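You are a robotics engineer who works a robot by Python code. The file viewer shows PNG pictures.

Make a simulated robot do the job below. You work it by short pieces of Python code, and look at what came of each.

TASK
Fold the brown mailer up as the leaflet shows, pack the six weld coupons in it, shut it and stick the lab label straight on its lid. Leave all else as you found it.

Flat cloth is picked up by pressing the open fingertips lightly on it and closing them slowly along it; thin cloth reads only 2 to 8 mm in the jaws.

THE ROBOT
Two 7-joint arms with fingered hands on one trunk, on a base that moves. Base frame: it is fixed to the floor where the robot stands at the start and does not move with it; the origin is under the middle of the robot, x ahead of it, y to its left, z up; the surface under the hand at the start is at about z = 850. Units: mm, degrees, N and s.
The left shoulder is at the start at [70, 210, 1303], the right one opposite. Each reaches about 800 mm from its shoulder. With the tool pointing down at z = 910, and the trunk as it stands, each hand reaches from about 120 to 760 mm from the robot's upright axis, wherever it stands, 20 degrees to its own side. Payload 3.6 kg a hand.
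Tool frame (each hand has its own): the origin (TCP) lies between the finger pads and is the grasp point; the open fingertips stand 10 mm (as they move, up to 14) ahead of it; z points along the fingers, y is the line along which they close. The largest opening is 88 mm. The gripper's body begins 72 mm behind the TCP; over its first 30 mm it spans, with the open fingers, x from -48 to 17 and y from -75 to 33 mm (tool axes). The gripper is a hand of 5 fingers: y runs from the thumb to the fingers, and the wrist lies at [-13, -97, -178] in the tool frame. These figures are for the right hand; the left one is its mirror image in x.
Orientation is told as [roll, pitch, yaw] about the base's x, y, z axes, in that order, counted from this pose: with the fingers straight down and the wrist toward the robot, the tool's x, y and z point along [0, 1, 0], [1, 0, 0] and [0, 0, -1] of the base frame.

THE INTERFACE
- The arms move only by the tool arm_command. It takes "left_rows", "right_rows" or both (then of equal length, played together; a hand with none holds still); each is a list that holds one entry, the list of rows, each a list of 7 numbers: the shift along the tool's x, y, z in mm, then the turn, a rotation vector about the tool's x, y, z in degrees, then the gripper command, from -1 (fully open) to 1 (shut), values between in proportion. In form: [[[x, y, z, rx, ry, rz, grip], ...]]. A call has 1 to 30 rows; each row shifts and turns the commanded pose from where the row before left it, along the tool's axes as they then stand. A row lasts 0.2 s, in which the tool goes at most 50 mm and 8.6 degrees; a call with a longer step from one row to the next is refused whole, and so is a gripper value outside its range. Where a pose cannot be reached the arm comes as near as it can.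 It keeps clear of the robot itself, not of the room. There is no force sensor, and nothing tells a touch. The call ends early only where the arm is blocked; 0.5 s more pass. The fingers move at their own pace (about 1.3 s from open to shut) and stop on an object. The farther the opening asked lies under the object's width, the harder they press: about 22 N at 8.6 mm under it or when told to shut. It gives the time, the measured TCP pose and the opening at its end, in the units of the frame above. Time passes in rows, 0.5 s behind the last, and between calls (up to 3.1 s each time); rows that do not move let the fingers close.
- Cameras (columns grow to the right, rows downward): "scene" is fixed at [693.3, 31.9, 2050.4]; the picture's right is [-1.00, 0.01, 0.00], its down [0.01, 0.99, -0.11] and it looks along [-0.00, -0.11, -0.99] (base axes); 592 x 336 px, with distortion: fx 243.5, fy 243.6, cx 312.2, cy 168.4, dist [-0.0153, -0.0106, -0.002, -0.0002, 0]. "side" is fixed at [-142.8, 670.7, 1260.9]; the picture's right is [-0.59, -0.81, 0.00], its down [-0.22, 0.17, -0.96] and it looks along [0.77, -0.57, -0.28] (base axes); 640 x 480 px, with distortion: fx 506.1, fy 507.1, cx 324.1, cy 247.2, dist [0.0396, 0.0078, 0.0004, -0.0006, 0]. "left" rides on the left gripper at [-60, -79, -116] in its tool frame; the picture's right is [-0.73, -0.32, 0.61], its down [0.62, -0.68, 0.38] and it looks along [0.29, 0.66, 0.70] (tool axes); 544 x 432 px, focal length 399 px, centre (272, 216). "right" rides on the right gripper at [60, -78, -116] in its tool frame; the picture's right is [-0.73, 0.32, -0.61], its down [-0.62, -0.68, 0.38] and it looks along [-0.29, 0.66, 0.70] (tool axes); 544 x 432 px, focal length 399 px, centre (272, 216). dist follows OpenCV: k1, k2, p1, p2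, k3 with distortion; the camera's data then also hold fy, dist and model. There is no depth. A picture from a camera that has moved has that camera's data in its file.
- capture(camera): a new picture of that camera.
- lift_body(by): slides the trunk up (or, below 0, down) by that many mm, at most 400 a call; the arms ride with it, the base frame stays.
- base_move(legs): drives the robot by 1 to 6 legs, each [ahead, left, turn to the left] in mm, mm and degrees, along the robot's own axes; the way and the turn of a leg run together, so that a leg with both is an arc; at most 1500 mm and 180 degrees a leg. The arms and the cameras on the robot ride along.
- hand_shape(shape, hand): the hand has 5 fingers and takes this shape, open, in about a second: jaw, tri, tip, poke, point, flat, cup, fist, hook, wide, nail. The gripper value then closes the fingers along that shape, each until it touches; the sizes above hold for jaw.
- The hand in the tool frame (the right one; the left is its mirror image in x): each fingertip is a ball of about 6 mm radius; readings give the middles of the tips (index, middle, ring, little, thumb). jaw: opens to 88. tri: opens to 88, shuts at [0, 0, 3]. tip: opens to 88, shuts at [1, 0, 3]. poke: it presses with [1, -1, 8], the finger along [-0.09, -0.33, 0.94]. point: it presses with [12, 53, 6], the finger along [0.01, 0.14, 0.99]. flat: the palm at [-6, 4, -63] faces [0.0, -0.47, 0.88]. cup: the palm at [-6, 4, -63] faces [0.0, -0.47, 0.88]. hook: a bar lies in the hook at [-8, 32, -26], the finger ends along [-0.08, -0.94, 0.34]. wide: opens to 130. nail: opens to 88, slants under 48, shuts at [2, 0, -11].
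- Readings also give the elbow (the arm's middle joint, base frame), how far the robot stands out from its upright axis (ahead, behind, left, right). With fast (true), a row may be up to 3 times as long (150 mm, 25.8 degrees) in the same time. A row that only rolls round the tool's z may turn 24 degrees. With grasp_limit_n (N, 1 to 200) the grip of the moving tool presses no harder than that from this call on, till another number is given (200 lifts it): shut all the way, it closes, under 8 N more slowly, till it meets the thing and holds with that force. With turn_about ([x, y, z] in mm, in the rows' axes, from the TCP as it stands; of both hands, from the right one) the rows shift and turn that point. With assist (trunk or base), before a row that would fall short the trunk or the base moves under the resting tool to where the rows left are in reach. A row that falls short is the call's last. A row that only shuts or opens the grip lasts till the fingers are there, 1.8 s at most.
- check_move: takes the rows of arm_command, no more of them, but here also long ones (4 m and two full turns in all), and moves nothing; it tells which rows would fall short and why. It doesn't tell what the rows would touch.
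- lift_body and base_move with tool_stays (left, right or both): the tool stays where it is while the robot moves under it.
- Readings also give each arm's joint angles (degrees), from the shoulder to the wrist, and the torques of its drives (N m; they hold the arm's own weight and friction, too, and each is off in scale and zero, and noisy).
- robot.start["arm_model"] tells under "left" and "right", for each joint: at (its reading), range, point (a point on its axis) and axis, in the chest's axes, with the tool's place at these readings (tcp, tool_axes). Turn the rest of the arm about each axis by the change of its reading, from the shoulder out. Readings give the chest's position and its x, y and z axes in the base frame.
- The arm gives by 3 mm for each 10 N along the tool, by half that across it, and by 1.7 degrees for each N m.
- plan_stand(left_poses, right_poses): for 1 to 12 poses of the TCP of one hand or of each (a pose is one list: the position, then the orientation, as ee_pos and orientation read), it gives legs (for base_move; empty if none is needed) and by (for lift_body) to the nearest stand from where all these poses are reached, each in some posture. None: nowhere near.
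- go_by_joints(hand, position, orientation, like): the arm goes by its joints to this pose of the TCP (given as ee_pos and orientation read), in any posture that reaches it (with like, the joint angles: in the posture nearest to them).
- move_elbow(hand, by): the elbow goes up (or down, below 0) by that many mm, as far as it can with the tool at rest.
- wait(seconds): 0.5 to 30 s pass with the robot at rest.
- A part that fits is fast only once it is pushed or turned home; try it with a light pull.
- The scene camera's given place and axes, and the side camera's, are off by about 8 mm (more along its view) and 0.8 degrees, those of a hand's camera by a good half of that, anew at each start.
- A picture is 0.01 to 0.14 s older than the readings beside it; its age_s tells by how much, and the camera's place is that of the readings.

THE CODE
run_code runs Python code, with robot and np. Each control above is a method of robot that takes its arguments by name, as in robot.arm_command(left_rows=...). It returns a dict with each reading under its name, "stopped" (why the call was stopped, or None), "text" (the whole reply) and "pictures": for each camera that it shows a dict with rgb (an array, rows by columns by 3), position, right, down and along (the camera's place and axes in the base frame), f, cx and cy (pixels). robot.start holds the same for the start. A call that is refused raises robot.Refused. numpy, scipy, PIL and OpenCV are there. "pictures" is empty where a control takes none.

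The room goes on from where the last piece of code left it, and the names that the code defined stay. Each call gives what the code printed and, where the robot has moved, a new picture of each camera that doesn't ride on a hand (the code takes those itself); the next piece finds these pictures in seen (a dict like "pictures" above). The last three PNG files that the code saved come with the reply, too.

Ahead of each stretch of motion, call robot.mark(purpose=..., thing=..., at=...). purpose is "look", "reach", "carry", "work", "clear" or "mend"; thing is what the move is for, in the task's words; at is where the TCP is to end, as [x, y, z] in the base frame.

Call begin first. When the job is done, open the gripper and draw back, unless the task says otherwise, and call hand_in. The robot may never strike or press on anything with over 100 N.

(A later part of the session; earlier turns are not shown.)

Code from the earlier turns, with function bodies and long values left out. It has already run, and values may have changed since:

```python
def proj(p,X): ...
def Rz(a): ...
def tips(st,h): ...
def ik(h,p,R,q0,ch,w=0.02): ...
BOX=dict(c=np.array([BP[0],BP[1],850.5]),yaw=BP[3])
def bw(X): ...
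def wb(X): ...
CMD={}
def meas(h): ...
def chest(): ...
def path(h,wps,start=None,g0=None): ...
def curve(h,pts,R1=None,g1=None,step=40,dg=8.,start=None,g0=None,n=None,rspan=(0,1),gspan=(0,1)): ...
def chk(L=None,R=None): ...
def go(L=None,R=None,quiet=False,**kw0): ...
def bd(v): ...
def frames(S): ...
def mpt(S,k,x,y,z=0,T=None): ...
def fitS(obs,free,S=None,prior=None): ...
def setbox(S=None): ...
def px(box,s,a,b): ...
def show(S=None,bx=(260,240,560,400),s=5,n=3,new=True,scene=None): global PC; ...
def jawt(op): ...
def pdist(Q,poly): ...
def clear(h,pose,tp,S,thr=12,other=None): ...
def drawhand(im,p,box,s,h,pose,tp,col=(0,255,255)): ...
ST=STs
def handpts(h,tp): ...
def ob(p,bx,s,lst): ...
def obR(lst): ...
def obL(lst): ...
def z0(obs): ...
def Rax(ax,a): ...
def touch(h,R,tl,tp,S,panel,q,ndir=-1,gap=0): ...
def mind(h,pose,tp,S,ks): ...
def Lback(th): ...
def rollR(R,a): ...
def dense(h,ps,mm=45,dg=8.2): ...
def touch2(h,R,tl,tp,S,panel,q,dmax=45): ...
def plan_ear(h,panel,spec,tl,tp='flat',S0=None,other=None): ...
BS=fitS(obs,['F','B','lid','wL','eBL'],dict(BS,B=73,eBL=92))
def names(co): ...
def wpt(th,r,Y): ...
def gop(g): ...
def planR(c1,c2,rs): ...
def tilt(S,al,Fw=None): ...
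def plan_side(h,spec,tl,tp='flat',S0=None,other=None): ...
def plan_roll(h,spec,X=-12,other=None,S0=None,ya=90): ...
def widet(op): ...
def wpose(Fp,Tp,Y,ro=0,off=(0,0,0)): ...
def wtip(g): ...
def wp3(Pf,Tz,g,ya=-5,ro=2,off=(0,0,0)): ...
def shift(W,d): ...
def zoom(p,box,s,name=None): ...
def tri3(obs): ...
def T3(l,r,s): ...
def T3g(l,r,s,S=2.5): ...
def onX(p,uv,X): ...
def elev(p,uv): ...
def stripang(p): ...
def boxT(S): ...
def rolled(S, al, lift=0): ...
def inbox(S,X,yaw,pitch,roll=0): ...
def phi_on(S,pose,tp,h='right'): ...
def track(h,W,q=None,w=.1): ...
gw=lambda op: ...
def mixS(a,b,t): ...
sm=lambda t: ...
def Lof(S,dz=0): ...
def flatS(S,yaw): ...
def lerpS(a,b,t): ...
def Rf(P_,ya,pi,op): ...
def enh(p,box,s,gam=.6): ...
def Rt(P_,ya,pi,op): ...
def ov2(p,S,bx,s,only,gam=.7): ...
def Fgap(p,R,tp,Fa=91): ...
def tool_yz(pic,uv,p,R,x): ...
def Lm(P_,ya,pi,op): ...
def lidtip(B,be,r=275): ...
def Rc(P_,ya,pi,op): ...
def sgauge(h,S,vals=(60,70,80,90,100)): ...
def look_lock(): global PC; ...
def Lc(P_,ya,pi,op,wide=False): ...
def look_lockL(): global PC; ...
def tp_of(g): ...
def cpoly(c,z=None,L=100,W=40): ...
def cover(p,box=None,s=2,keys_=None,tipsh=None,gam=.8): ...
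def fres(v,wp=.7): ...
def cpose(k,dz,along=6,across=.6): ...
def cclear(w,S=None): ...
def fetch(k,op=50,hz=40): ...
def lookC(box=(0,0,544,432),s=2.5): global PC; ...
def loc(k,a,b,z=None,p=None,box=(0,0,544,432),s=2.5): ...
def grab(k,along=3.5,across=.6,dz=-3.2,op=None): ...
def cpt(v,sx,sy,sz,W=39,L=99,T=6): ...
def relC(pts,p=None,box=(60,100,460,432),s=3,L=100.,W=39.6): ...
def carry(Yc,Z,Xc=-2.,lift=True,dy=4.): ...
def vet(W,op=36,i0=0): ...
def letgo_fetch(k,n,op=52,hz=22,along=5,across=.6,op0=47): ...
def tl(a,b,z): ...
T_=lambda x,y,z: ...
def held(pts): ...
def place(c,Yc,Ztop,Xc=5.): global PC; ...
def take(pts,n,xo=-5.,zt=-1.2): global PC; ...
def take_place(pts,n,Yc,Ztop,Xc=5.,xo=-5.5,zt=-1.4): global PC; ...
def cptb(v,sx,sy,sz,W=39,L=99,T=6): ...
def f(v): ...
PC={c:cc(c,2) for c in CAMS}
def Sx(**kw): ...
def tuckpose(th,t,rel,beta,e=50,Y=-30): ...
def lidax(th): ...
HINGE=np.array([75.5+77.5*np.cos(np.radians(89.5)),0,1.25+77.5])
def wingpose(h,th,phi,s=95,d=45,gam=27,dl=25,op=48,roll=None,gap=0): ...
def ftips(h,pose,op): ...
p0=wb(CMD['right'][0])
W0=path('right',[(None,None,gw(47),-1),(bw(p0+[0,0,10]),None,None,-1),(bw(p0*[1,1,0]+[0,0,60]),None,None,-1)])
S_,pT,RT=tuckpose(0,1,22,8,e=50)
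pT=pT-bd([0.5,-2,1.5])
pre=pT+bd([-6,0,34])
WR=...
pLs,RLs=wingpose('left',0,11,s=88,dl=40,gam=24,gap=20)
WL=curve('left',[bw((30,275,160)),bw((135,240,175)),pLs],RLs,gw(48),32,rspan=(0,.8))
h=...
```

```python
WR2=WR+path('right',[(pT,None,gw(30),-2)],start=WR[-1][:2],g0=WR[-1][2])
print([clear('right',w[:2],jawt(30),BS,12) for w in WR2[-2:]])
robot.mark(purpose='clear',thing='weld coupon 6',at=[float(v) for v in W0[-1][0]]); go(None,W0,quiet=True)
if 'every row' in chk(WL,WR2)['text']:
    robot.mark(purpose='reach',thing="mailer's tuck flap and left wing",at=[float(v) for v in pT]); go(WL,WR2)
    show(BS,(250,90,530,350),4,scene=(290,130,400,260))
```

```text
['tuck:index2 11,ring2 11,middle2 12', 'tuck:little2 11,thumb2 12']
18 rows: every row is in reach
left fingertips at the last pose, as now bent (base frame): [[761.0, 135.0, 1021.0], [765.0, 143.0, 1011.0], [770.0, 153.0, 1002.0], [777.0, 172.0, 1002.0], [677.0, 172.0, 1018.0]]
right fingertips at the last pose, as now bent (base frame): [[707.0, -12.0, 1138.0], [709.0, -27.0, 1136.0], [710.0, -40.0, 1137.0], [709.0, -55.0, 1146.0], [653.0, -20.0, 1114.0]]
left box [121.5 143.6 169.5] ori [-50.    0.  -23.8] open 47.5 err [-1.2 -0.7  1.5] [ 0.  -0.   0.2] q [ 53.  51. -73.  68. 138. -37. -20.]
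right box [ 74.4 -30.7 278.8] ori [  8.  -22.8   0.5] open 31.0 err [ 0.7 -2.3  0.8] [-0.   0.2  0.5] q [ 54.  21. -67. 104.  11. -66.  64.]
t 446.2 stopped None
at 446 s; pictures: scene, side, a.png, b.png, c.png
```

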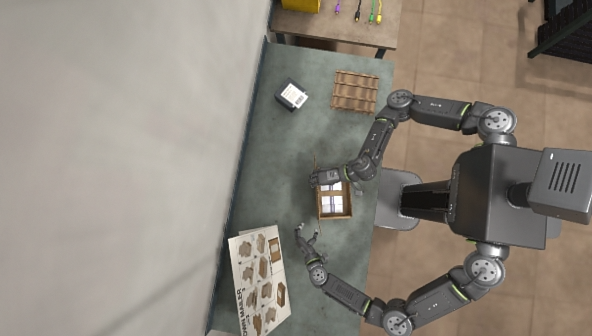

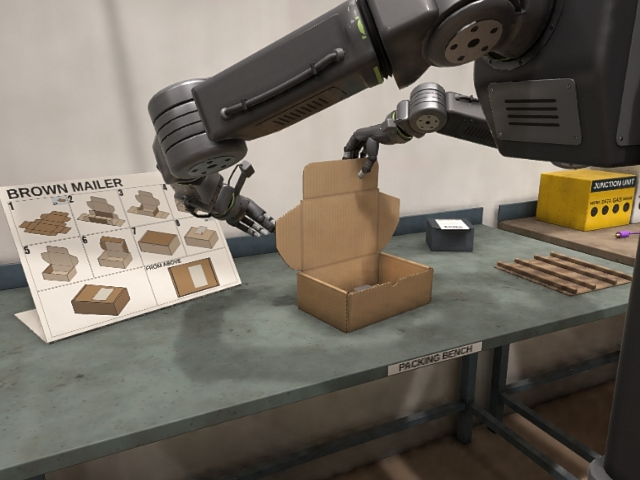

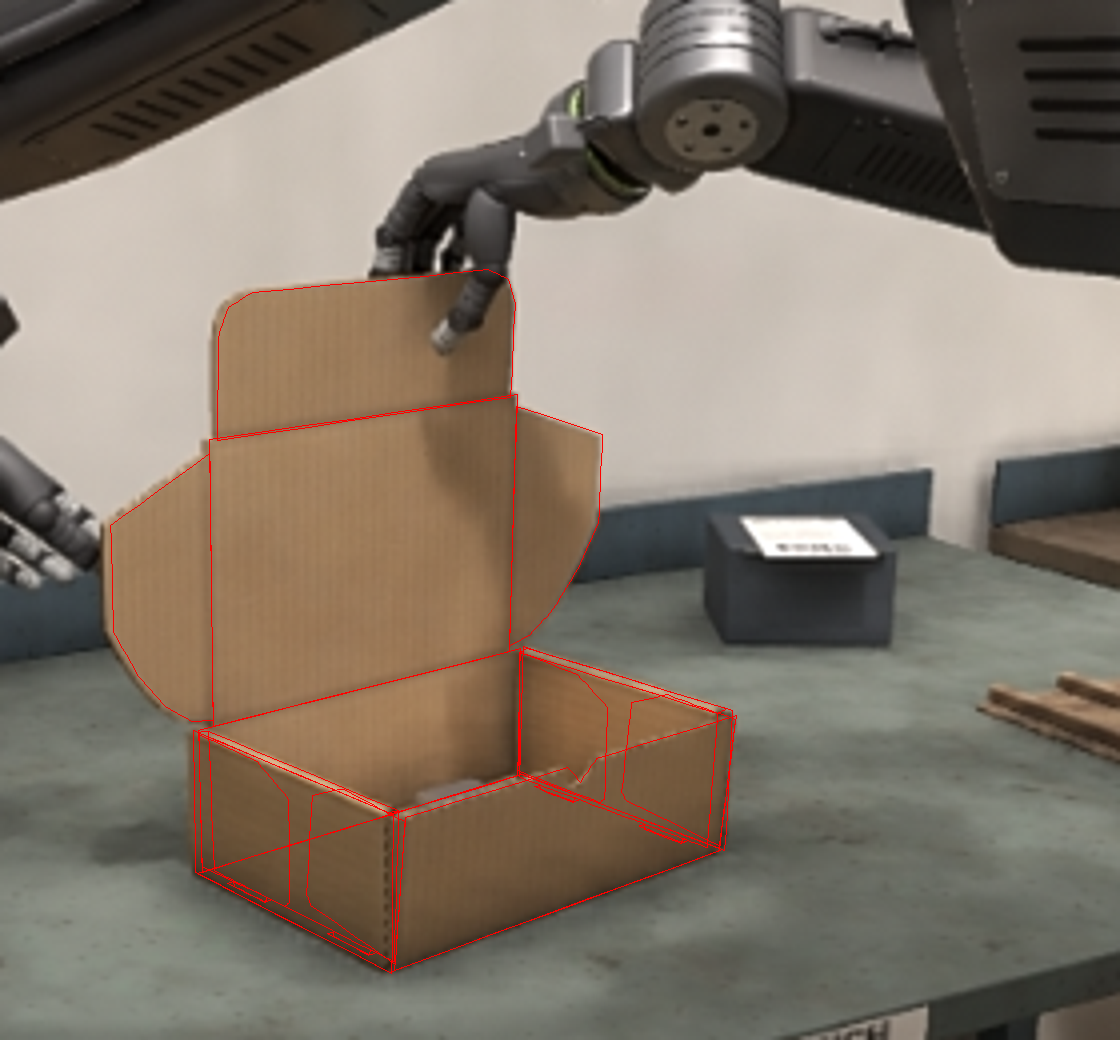

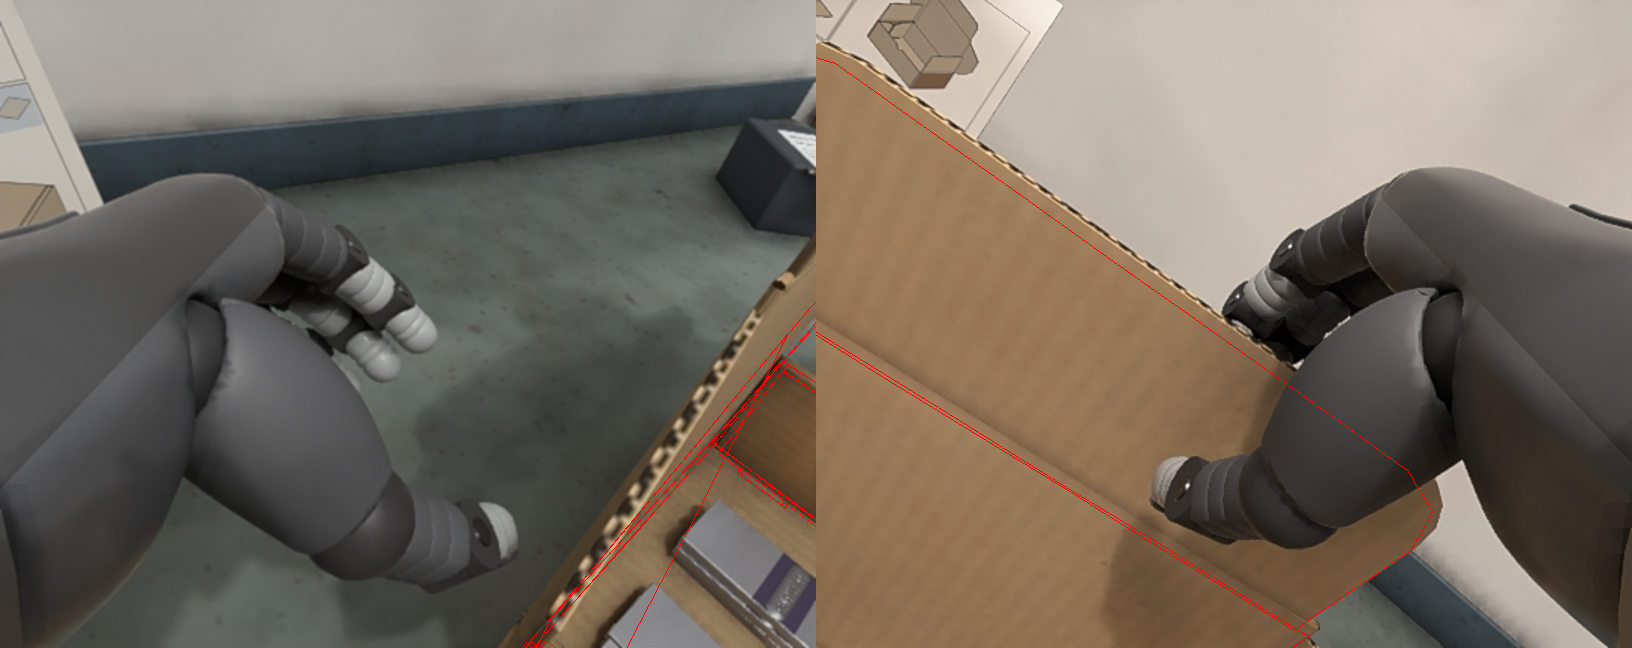

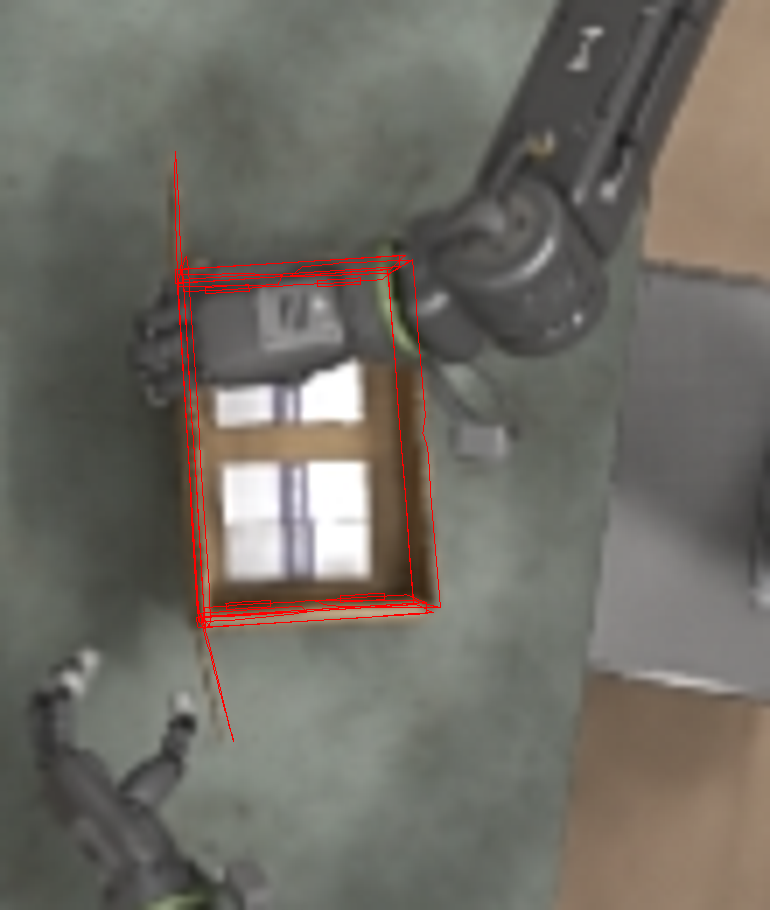

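```python
bs=(250,90,530,350); bc=(290,130,400,260)
o=z0(ob(PC['side'],bs,4,[('lid',(302,106),203,441),('lid',(302,-106),517,395),('wL',(271.5,175.3),103,522),('wL',(219,175.3),105,632),('wR',(271.5,-175.3),602,434),('wR',(219,-175.3),600,518),('oL',(77,196,-1.25),192,733),('oL',(77,118,-1.25),193,872),('F',(-75.5,115,-1.25),394,970),('F',(-75.5,-115,-1.25),724,850),('F',(-153,-115,-1.25),735,715)])
 +obR([('lid',(302,-106,1.25),1320,627)])+ob(PC['scene'],bc,7,[('wL',(271.5,175.3),224,738),('wR',(271.5,-175.3),170,152)]))
S1=fitS(o,['x','y','yaw','lid','wL','wR','F'],BS)
show(S1,bs,4,new=False,scene=bc)
```

```text
{'x': np.float64(62.4), 'y': np.float64(31.1), 'yaw': np.float64(12.0), 'lid': np.float64(-1.3), 'wL': np.float64(9.1), 'wR': np.float64(1.2), 'F': np.float64(87.3)} res [ 0.5 -1.1 -0.8 -0.7  0.1 -0.6  0.9 -1.4 -0.1 -0.4  0.1  0.8  0.3 -1.3  0.7 -0.6  0.1 -0.5 -0.4  0.2  0.1 -0.3 -1.9  0.2 -1.3 -0.1 -0.2 -0.8]
at 446 s; pictures: a.png, b.png, c.png
```

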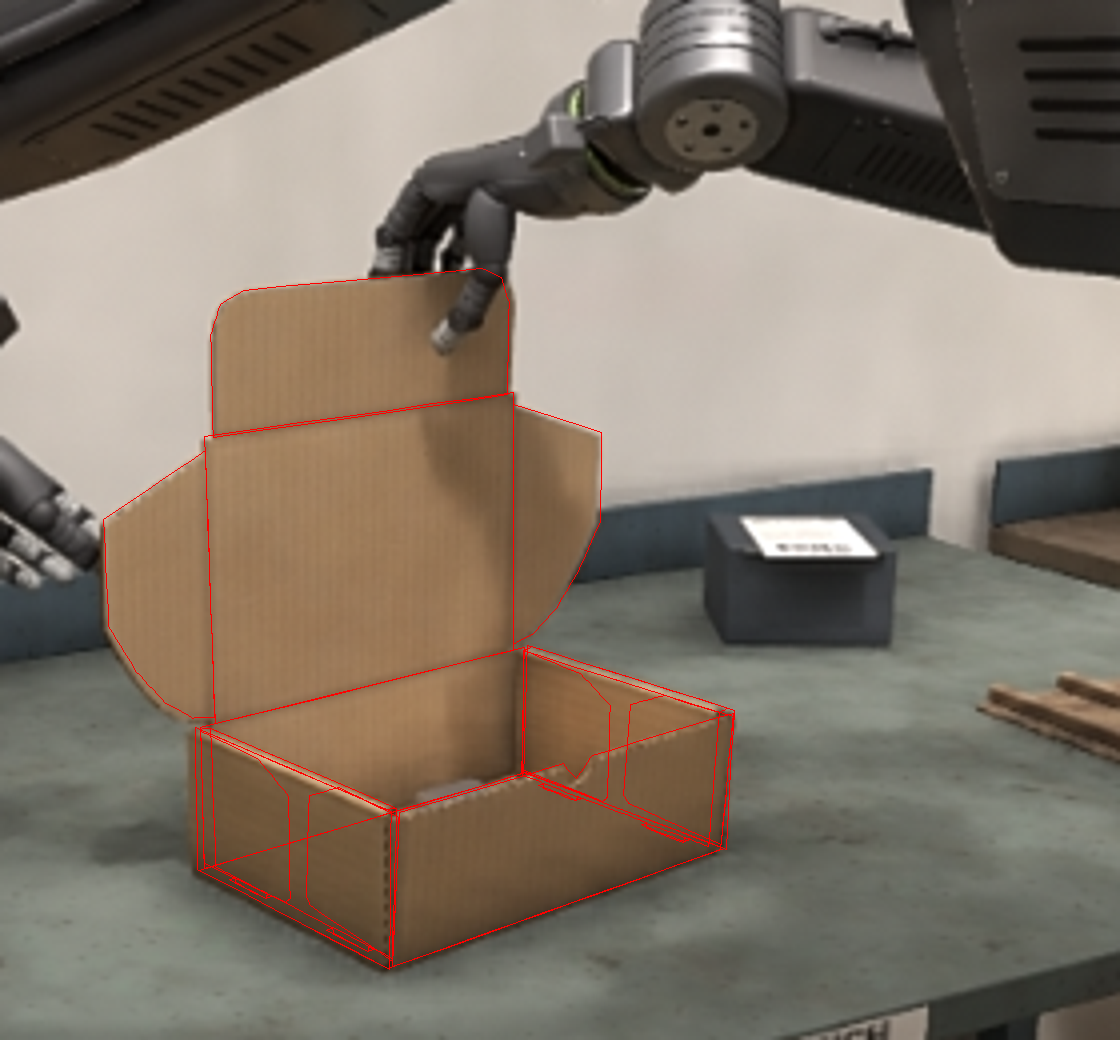

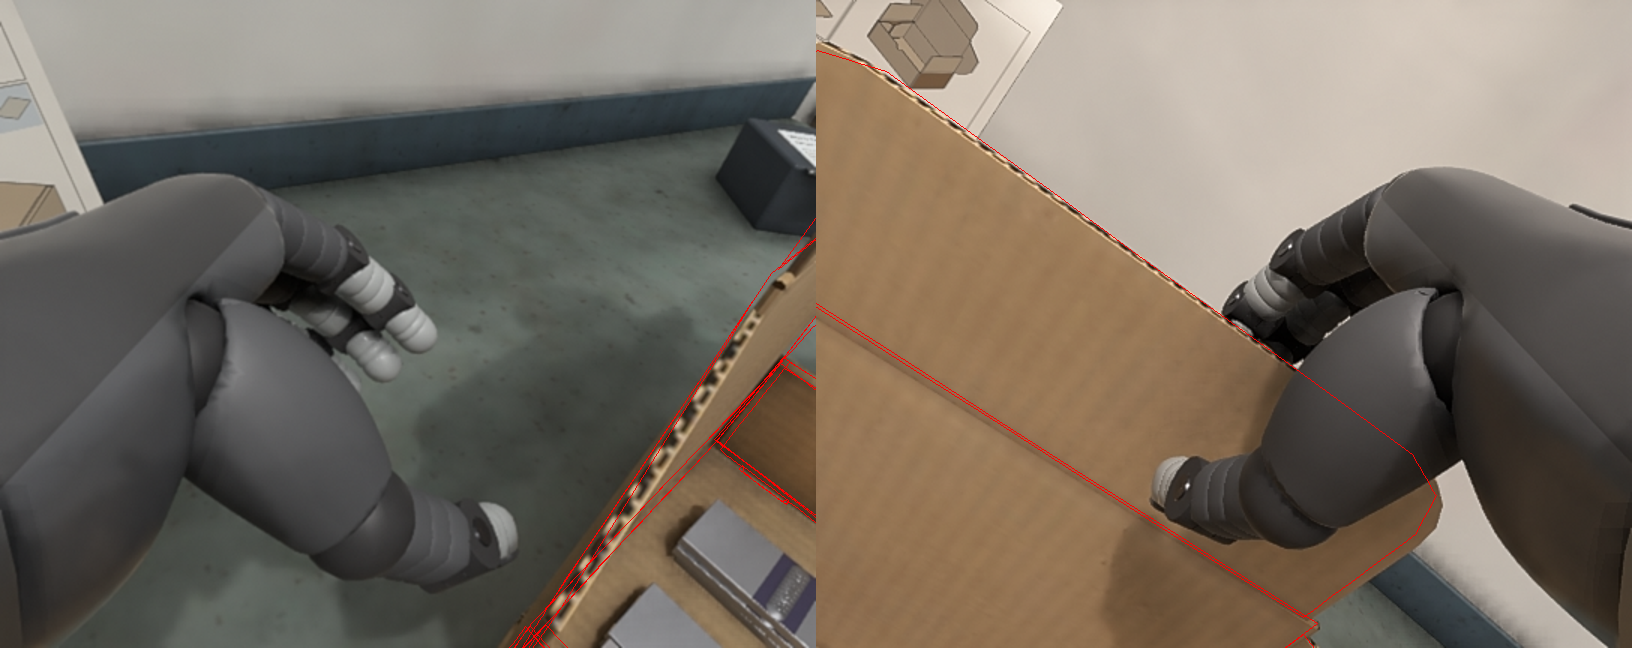

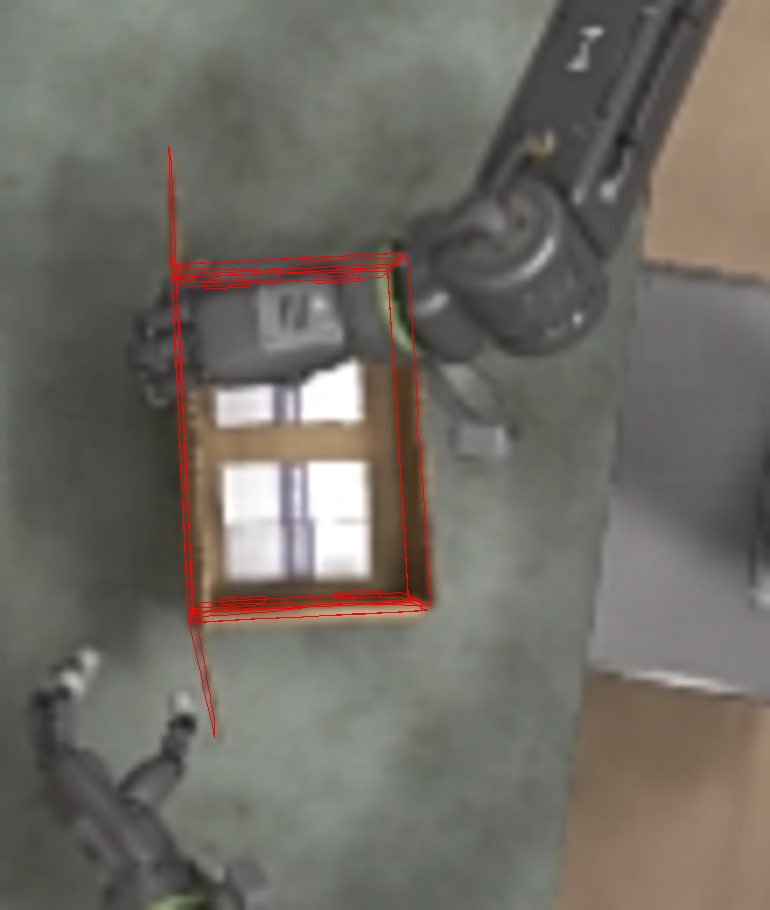

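```python
BS.update(x=61.6,y=32.8,yaw=12.2,lid=-0.3,F=86.5,wL=10); setbox(); print(BOX)
offT=np.array([0.7,-2.3,0.8])
WT_=[]
for u in np.linspace(0,1,13):
    t=1+101*u; S_,p,R=tuckpose(2*u-0.5,t,22-42*u,8,e=49.3,Y=-30); WT_.append((p-bd(offT),R,1.))
print(wb(WT_[0][0]),wb(CMD['right'][0]))
for w,u in list(zip(WT_,np.linspace(0,1,13)))[::3]:
    print(wb(w[0]),clear('right',w[:2],jawt(3),Sx(tuck=1+101*u,lid=2*u),10,other=(CMD['left'],jawt(48))))
W=[(WT_[0][0],WT_[0][1],gw(14))]+WT_
r=chk(None,W)
for t in track('right',W)[::2]: print(t)
```

```text
{'c': array([606.8,   7.3, 850.5]), 'yaw': np.float64(1.8614025893531512)}
[ 75.2 -28.1 278. ] [ 72.4 -27.  278. ]
[ 75.2 -28.1 278. ] tuck:little2 -2,index2 -1,ring2 -1
[ 51.9 -28.1 272.5] tuck:index2 -1,ring2 -1,little2 -1
[ 33.  -28.1 258.1] tuck:index2 -1,ring2 -1,middle2 -1
[ 22.  -28.1 237.5] tuck:middle2 -1,ring2 -1,index2 -1
[ 20.7 -28.1 214.7] tuck:middle2 -1,ring2 -1,index2 -1
14 rows: every row is in reach
right fingertips at the last pose, as now bent (base frame): [[633.0, -16.0, 1087.0], [635.0, -30.0, 1087.0], [635.0, -45.0, 1088.0], [628.0, -59.0, 1090.0], [628.0, -22.0, 1044.0]]
(array([ 55.,  21., -68., 103.,  11., -66.,  65.]), np.float64(0.1), 15)
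(array([ 53.,  22., -69., 106.,   3., -65.,  69.]), np.float64(0.1), 16)
(array([ 45.,  25., -70., 110., -14., -61.,  74.]), np.float64(0.1), 20)
(array([ 38.,  25., -70., 111., -34., -55.,  82.]), np.float64(0.1), 26)
(array([ 31.,  25., -70., 107., -56., -51.,  94.]), np.float64(0.1), 30)
(array([ 29.,  24., -73.,  99., -79., -52., 111.]), np.float64(0.1), 29)
(array([ 28.,  21., -76.,  88., -97., -59., 127.]), np.float64(0.1), 22)
at 446 s; pictures: scene, side
```

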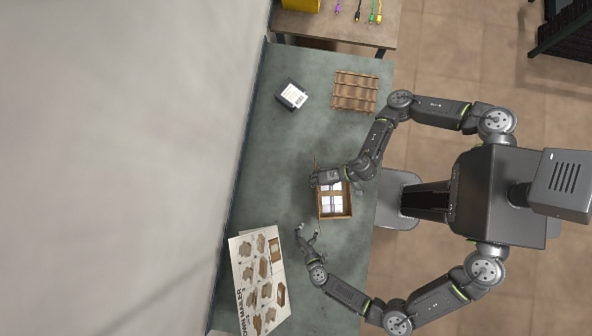

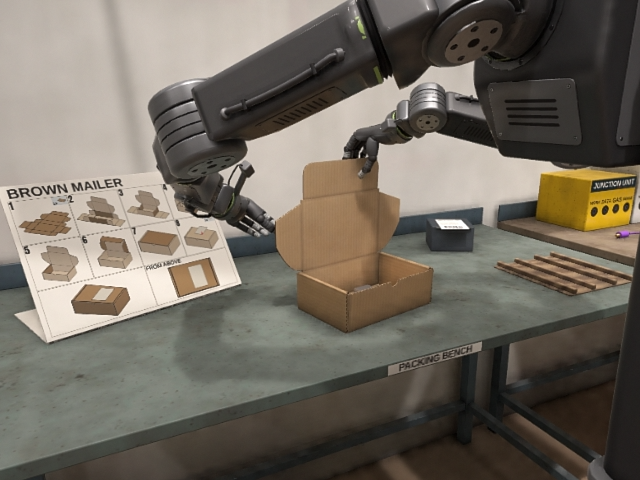

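```python
WT_=[(p-[0,0,1.5],R,g) for p,R,g in WT_]
W=[(WT_[0][0],WT_[0][1],gw(14)),WT_[0]]+WT_[1:7]
robot.mark(purpose='work',thing="mailer's tuck flap",at=[float(v) for v in WT_[-1][0]])
go(None,W,grasp_limit_n=8); print(np.array(ST['right_fingertips']))
show(Sx(tuck=51,lid=1),bs,4,scene=bc)
```

```text
left box [118.4 145.7 169.8] ori [-50.   -0.1 -23.3] open 47.5 err [-1.5 -0.5  1.8] [-0.  -0.1  0.2] q [ 53.  51. -73.  68. 138. -37. -20.]
right box [ 32.3 -30.5 261.8] ori [  7.7 -52.8   0.8] open 0.7 err [-0.7 -2.4  5.2] [-0.2  0.2  0.6] q [ 35.  26. -70. 110. -43. -53.  86.]
t 449.5 stopped None
[[  6.1   3.1   4.4]
 [ -8.6   4.4   2. ]
 [-23.7   2.2   2.2]
 [-35.5   4.6 -10.7]
 [  0.1  -8.4   1.8]]
at 450 s; pictures: scene, side, a.png, b.png, c.png
```

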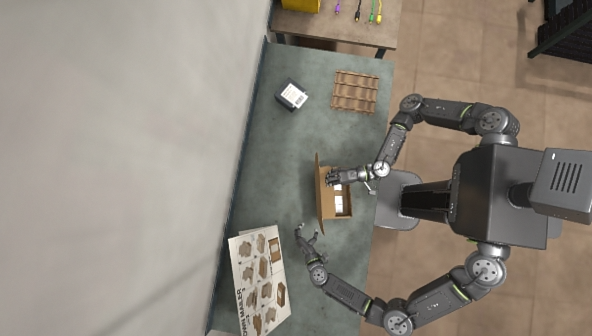

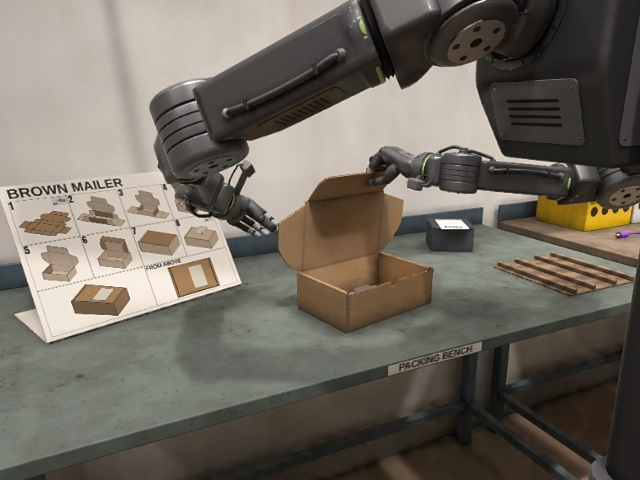

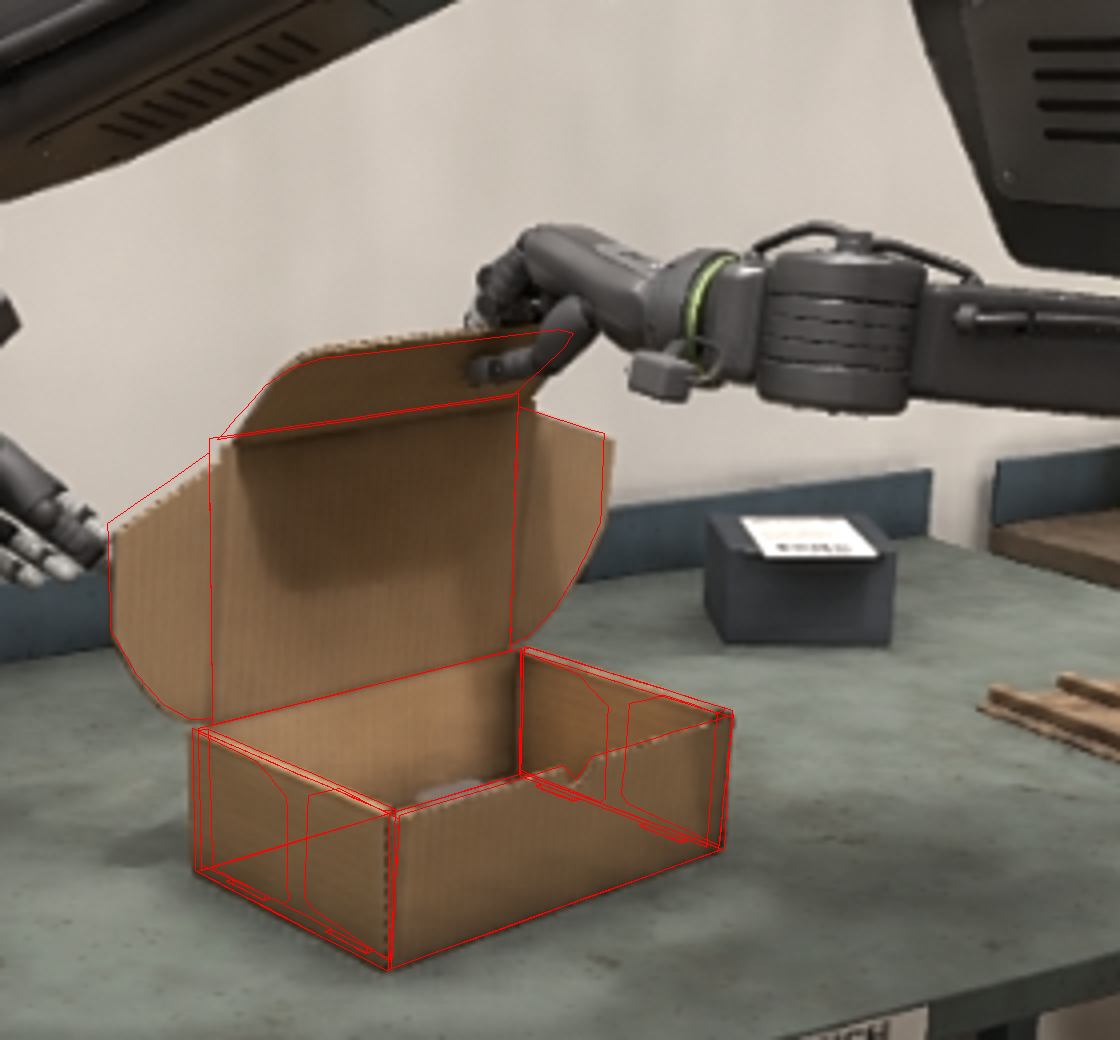

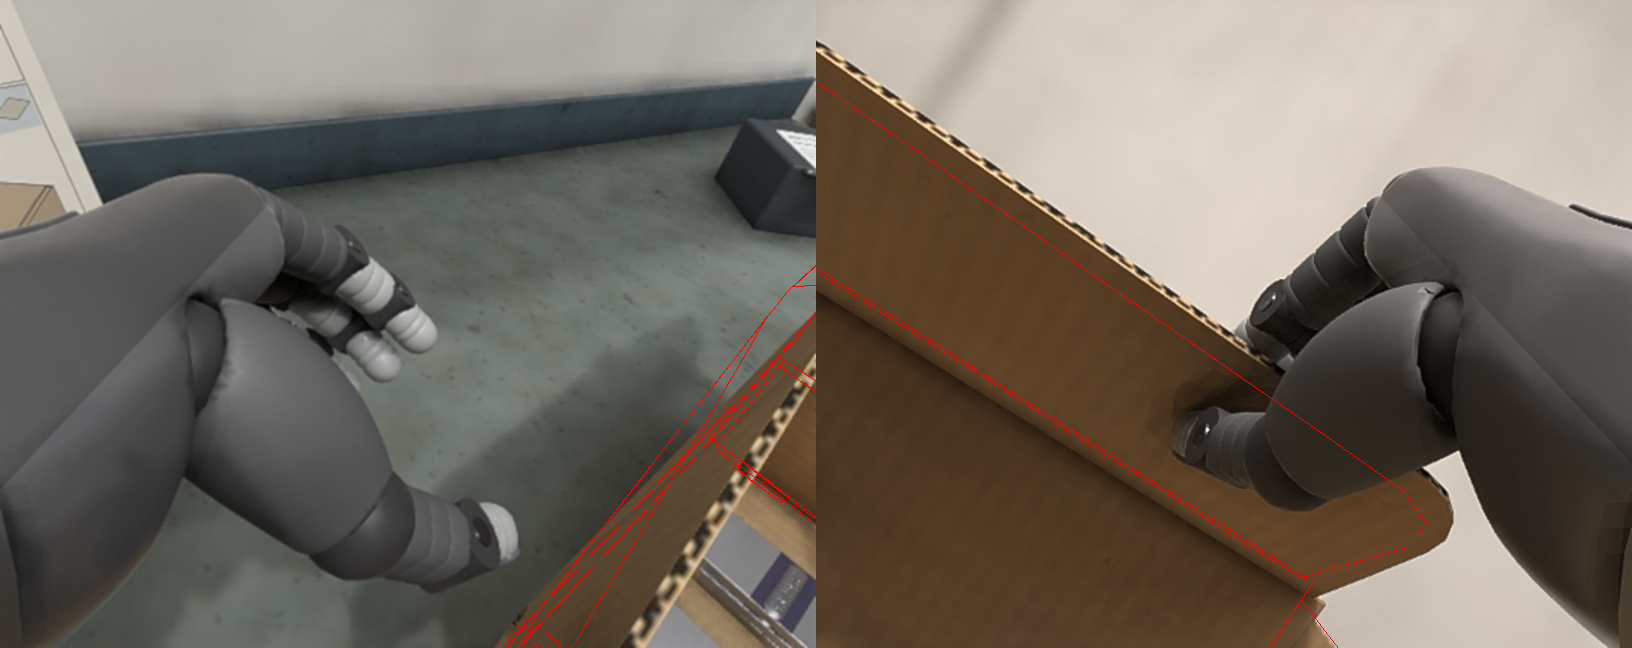

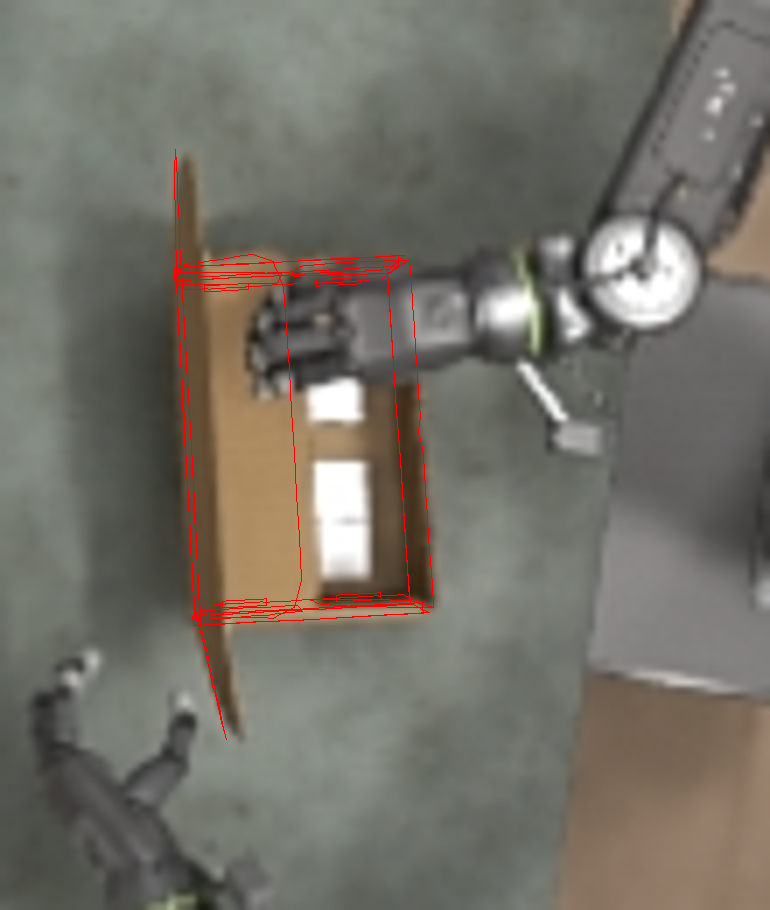

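```python
o=z0(ob(PC['side'],bs,4,[('lid',(302,106),222,446),('lid',(302,-106),535,400),('wL',(271.5,175.3),113,530),('wR',(271.5,-175.3),616,441)])
 +obR([('lid',(302,-106,1.25),1326,606)]))
S1=fitS(o,['lid'],Sx(tuck=50,lid=5))
def lineres(p,S,k,a,b,uvs):
    A,B=proj(p,mpt(S,k,*a)),proj(p,mpt(S,k,*b)); n=np.array([-(B-A)[1],(B-A)[0]]); n/=np.linalg.norm(n); return [(uv-A)@n for uv in uvs]
for t in (40,44,48,52):
    S=dict(S1,tuck=t); print(t,np.round(lineres(PC['right'],S,'tuck',(372,80,1.25),(372,-80,1.25),[px((0,0),1.5,2,52),px((0,0),1.5,1240-816,343)]),1),np.round(lineres(PC['side'],S,'tuck',(372,80,0),(372,-80,0),[px(bs,4,340,348),px(bs,4,450,335)]),1),
      (lambda R,t_: ((tips(ST,'right')[[0,1,4]]-t_)@R).round(1).tolist())(*frames(S)['tuck']))
```

```text
{'lid': np.float64(6.0)} res [ 0.7 -0.5  0.  -0.5  1.8  0.1  0.4 -0.9  0.2 -0.4]
40 [-2.5 -5.8] [-0.3 -0.3] [[344.2, -23.8, -8.1], [344.6, -38.7, -9.5], [344.4, -30.2, 3.5]]
44 [-15.4 -16.9] [-2.6 -2.5] [[343.5, -23.8, -11.1], [343.8, -38.7, -12.5], [344.6, -30.2, 0.4]]
48 [-29.7 -29.3] [-4.9 -4.7] [[342.7, -23.8, -14.0], [342.9, -38.7, -15.5], [344.5, -30.2, -2.6]]
52 [-45.6 -43. ] [-7.4 -7.1] [[341.6, -23.8, -16.9], [341.7, -38.7, -18.4], [344.2, -30.2, -5.6]]
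at 450 s; pictures: none, as the robot has not moved
```

```python
W=[]
for u in np.linspace(0,1,9)[1:]:
    S_,p,R=tuckpose(5.5-3*u,38.5+64*u,8-24*u,8,e=43.5,Y=-30); W.append((p-bd((-0.7,-2.4,4.5)),R,1.))
print(wb(CMD['right'][0]),[wb(w[0]) for w in W[::3]],wb(W[-1][0])); print(clear('right',W[-1][:2],jawt(3),S_,25))
r=chk(None,W); print(track('right',W)[-1])
if 'every row' in r['text']:
    go(None,W); print(np.array(ST['right_fingertips']))
    show(Sx(tuck=102,lid=3),bs,4,scene=bc)
```

```text
[ 33.  -28.1 256.6] [array([ 27.1, -28. , 250.3]), array([ 21.8, -28. , 234.5]), array([ 23.4, -28. , 216.8])] [ 25.4 -28.  210.9]
tuck:middle2 -5,ring2 -5,index2 -4
8 rows: every row is in reach
right fingertips at the last pose, as now bent (base frame): [[636.0, -16.0, 1065.0], [637.0, -30.0, 1066.0], [639.0, -45.0, 1064.0], [630.0, -59.0, 1067.0], [635.0, -22.0, 1054.0]]
(array([  29.,   15.,  -76.,   72., -112.,  -69.,  140.]), np.float64(0.2), 12)
left box [118.1 146.  169.3] ori [-50.   -0.1 -23.3] open 47.5 err [-1.8 -0.2  1.3] [-0.  -0.1  0.2] q [ 53.  51. -73.  68. 138. -37. -20.]
right box [ 23.6 -30.3 216.3] ori [-21.9 -89.3  30.2] open 0.6 err [-1.9 -2.3  5.4] [-0.3 -0.4  0.3] q [  31.   17.  -79.   74. -109.  -70.  138.]
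t 451.7 stopped None
[[  5.4   3.    4.3]
 [ -8.6   4.4   2. ]
 [-23.5   2.5   1.6]
 [-36.    2.1 -10.2]
 [  0.3  -9.6   2.2]]
at 452 s; pictures: scene, side, a.png, b.png, c.png
```

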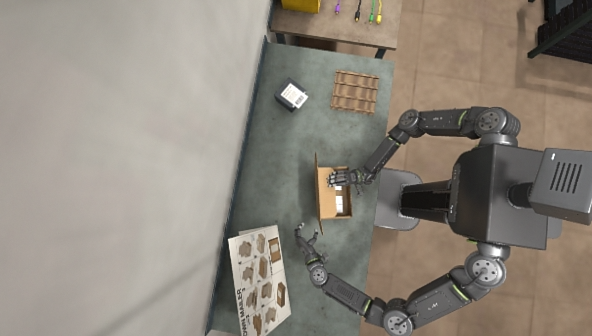

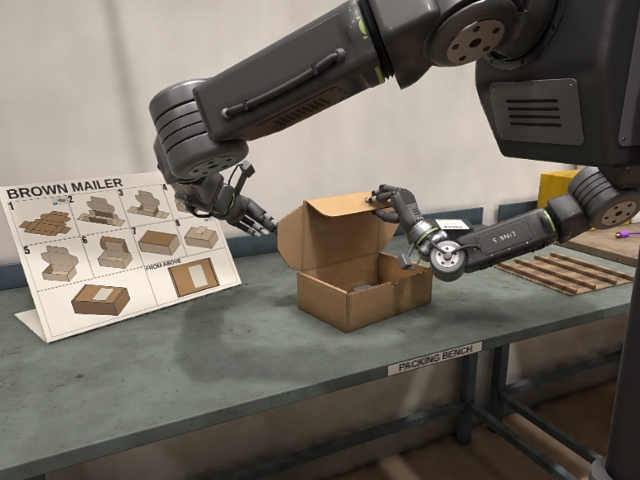

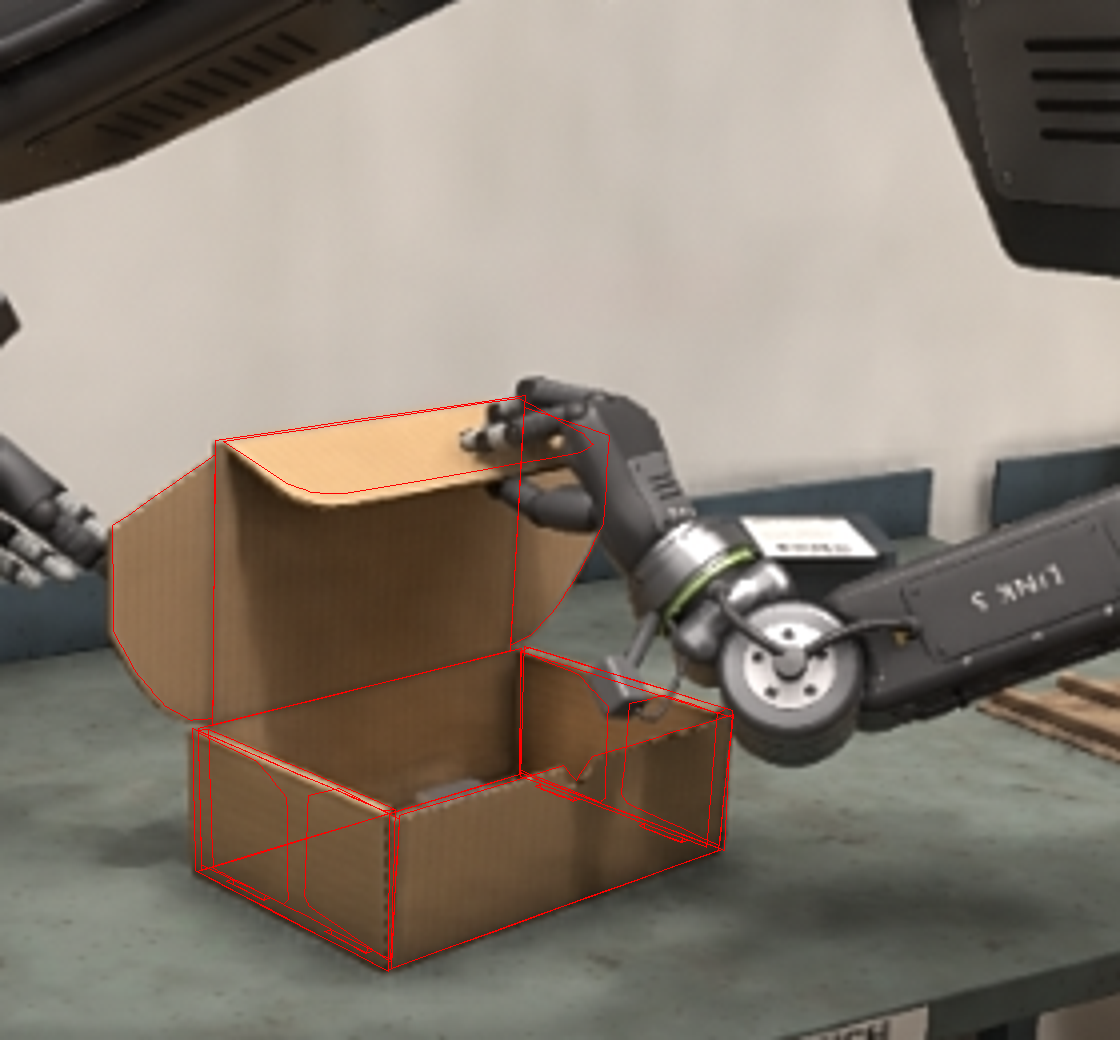

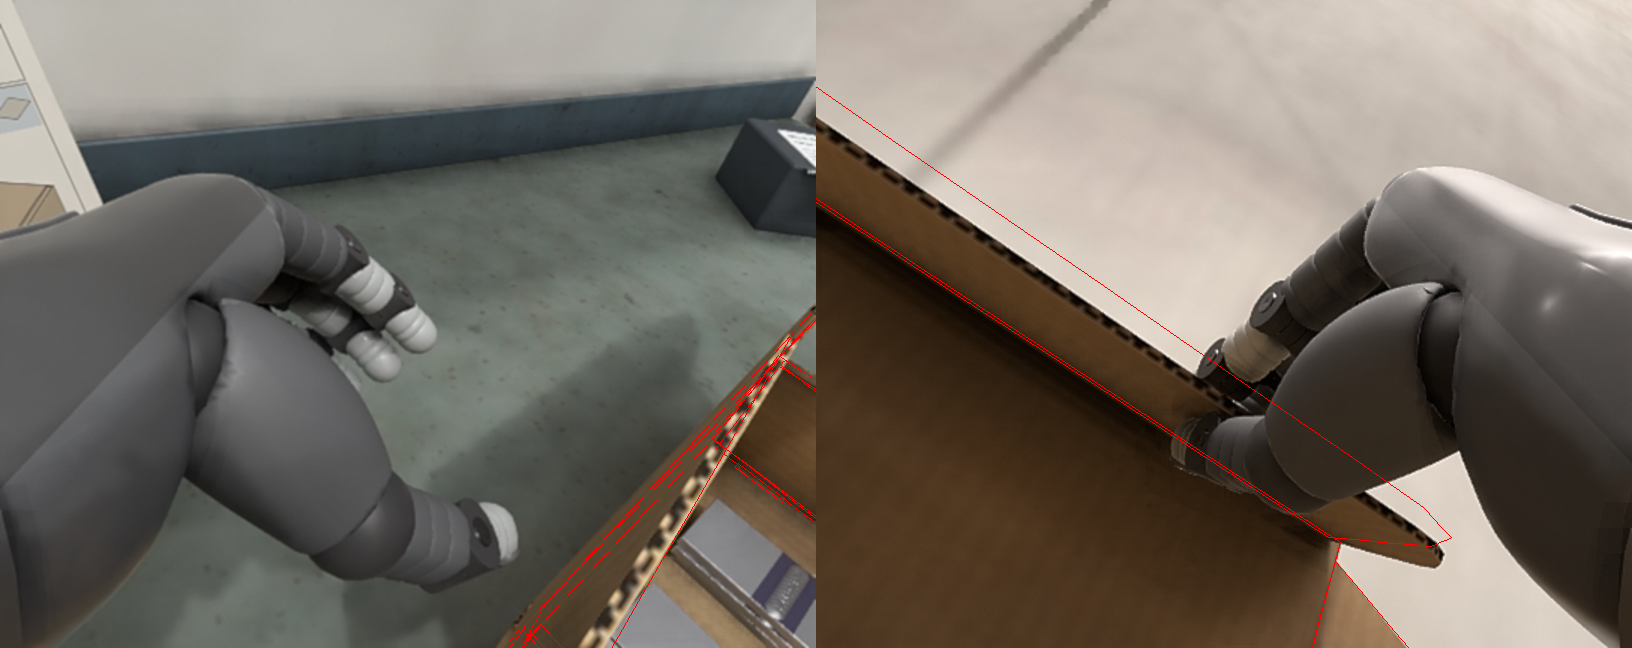

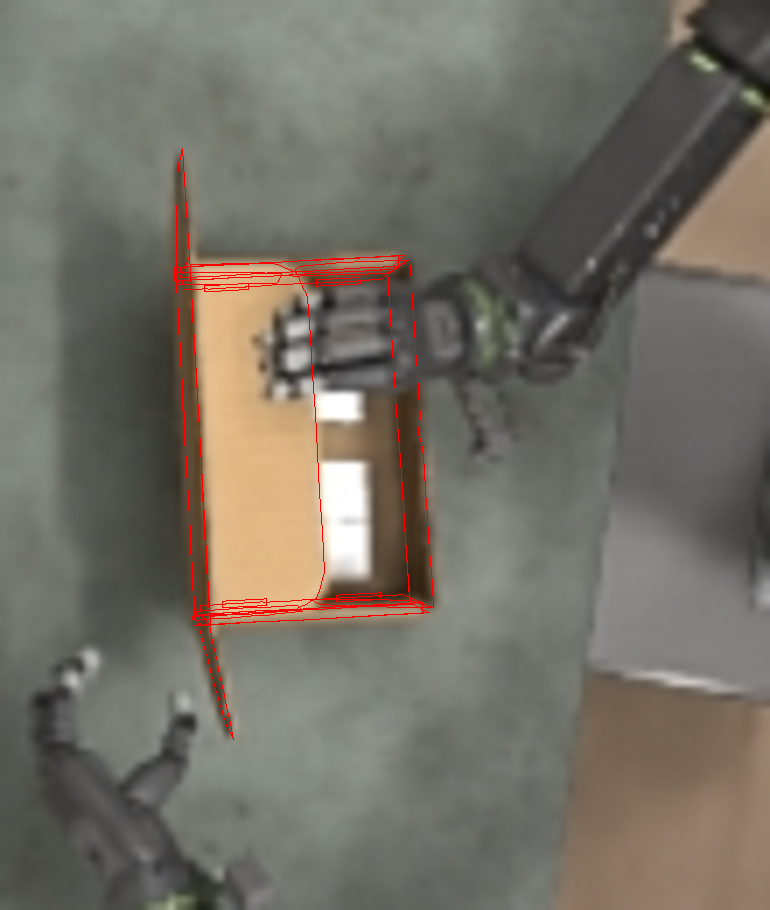

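```python
offLw=np.array([-1.6,-0.3,1.3])
WL=[]
for u,phi in zip(np.linspace(0,1,9),np.linspace(12,98,9)):
    p,R=wingpose('left',2.5,phi,s=90+7*u,d=47-4*u,dl=40-8*u,gam=24+3*u,gap=4*(1-u)**2); WL.append((p-bd(offLw),R,gw(48)))
    print(wb(p),clear('left',(p,R),jawt(48),Sx(lid=3,tuck=107,wL=phi),10,other=(meas('right'),jawt(2))))
if 'every row' in chk(WL,None)['text']:
    robot.mark(purpose='work',thing="mailer's left wing",at=[float(v) for v in WL[-1][0]])
    go(WL,None); print(np.array(ST['left_fingertips']))
    show(Sx(tuck=107,lid=3,wL=98),bs,4,scene=bc)
```

```text
[101.8 143.3 171.2] wL:thumb1 0,thumb2 0
[ 92.  141.7 171.6] wL:thumb1 2,thumb2 2
[ 82.9 138.2 172.1] wL:thumb2 2,thumb1 4
[ 74.9 133.2 172.6] wL:thumb2 2,thumb1 6
[ 68.1 126.9 173.1] wL:thumb2 1,thumb1 7
[ 62.7 119.5 173.7] lid:index2 8 | wL:thumb2 1,index2 8,thumb1 9
[ 59.  111.5 174.4] lid:index2 4,middle2 8 | wL:thumb2 0,middle2 9,index2 9
[ 56.8 103.2 175.2] lid:index2 2,middle2 5 | wL:thumb2 0
[ 56.2  94.8 176. ] lid:index2 1,middle2 5,ring2 9 | wL:thumb2 -0
9 rows: every row is in reach
left fingertips at the last pose, as now bent (base frame): [[686.0, 86.0, 1030.0], [689.0, 92.0, 1018.0], [695.0, 101.0, 1008.0], [703.0, 115.0, 1003.0], [632.0, 115.0, 1024.0]]
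left box [ 56.1  94.6 176.4] ori [-56.8  -2.3 -27.2] open 49.3 err [-1.7 -0.5  1.7] [ 0.  -0.1 -0.1] q [ 45.  53. -69.  82. 140. -32. -21.]
right box [ 23.7 -30.3 215.9] ori [-17.5 -89.3  25.6] open 0.5 err [-1.8 -2.3  5. ] [-0.3 -0.4  0.1] q [  31.   17.  -79.   74. -109.  -70.  139.]
t 454.1 stopped None
[[ -5.6  29.3   3. ]
 [  9.   29.9   3.4]
 [ 23.2  30.5  -0.1]
 [ 35.8  32.1 -10.2]
 [ -0.9 -32.8   2.4]]
at 454 s; pictures: scene, side, a.png, b.png, c.png
```

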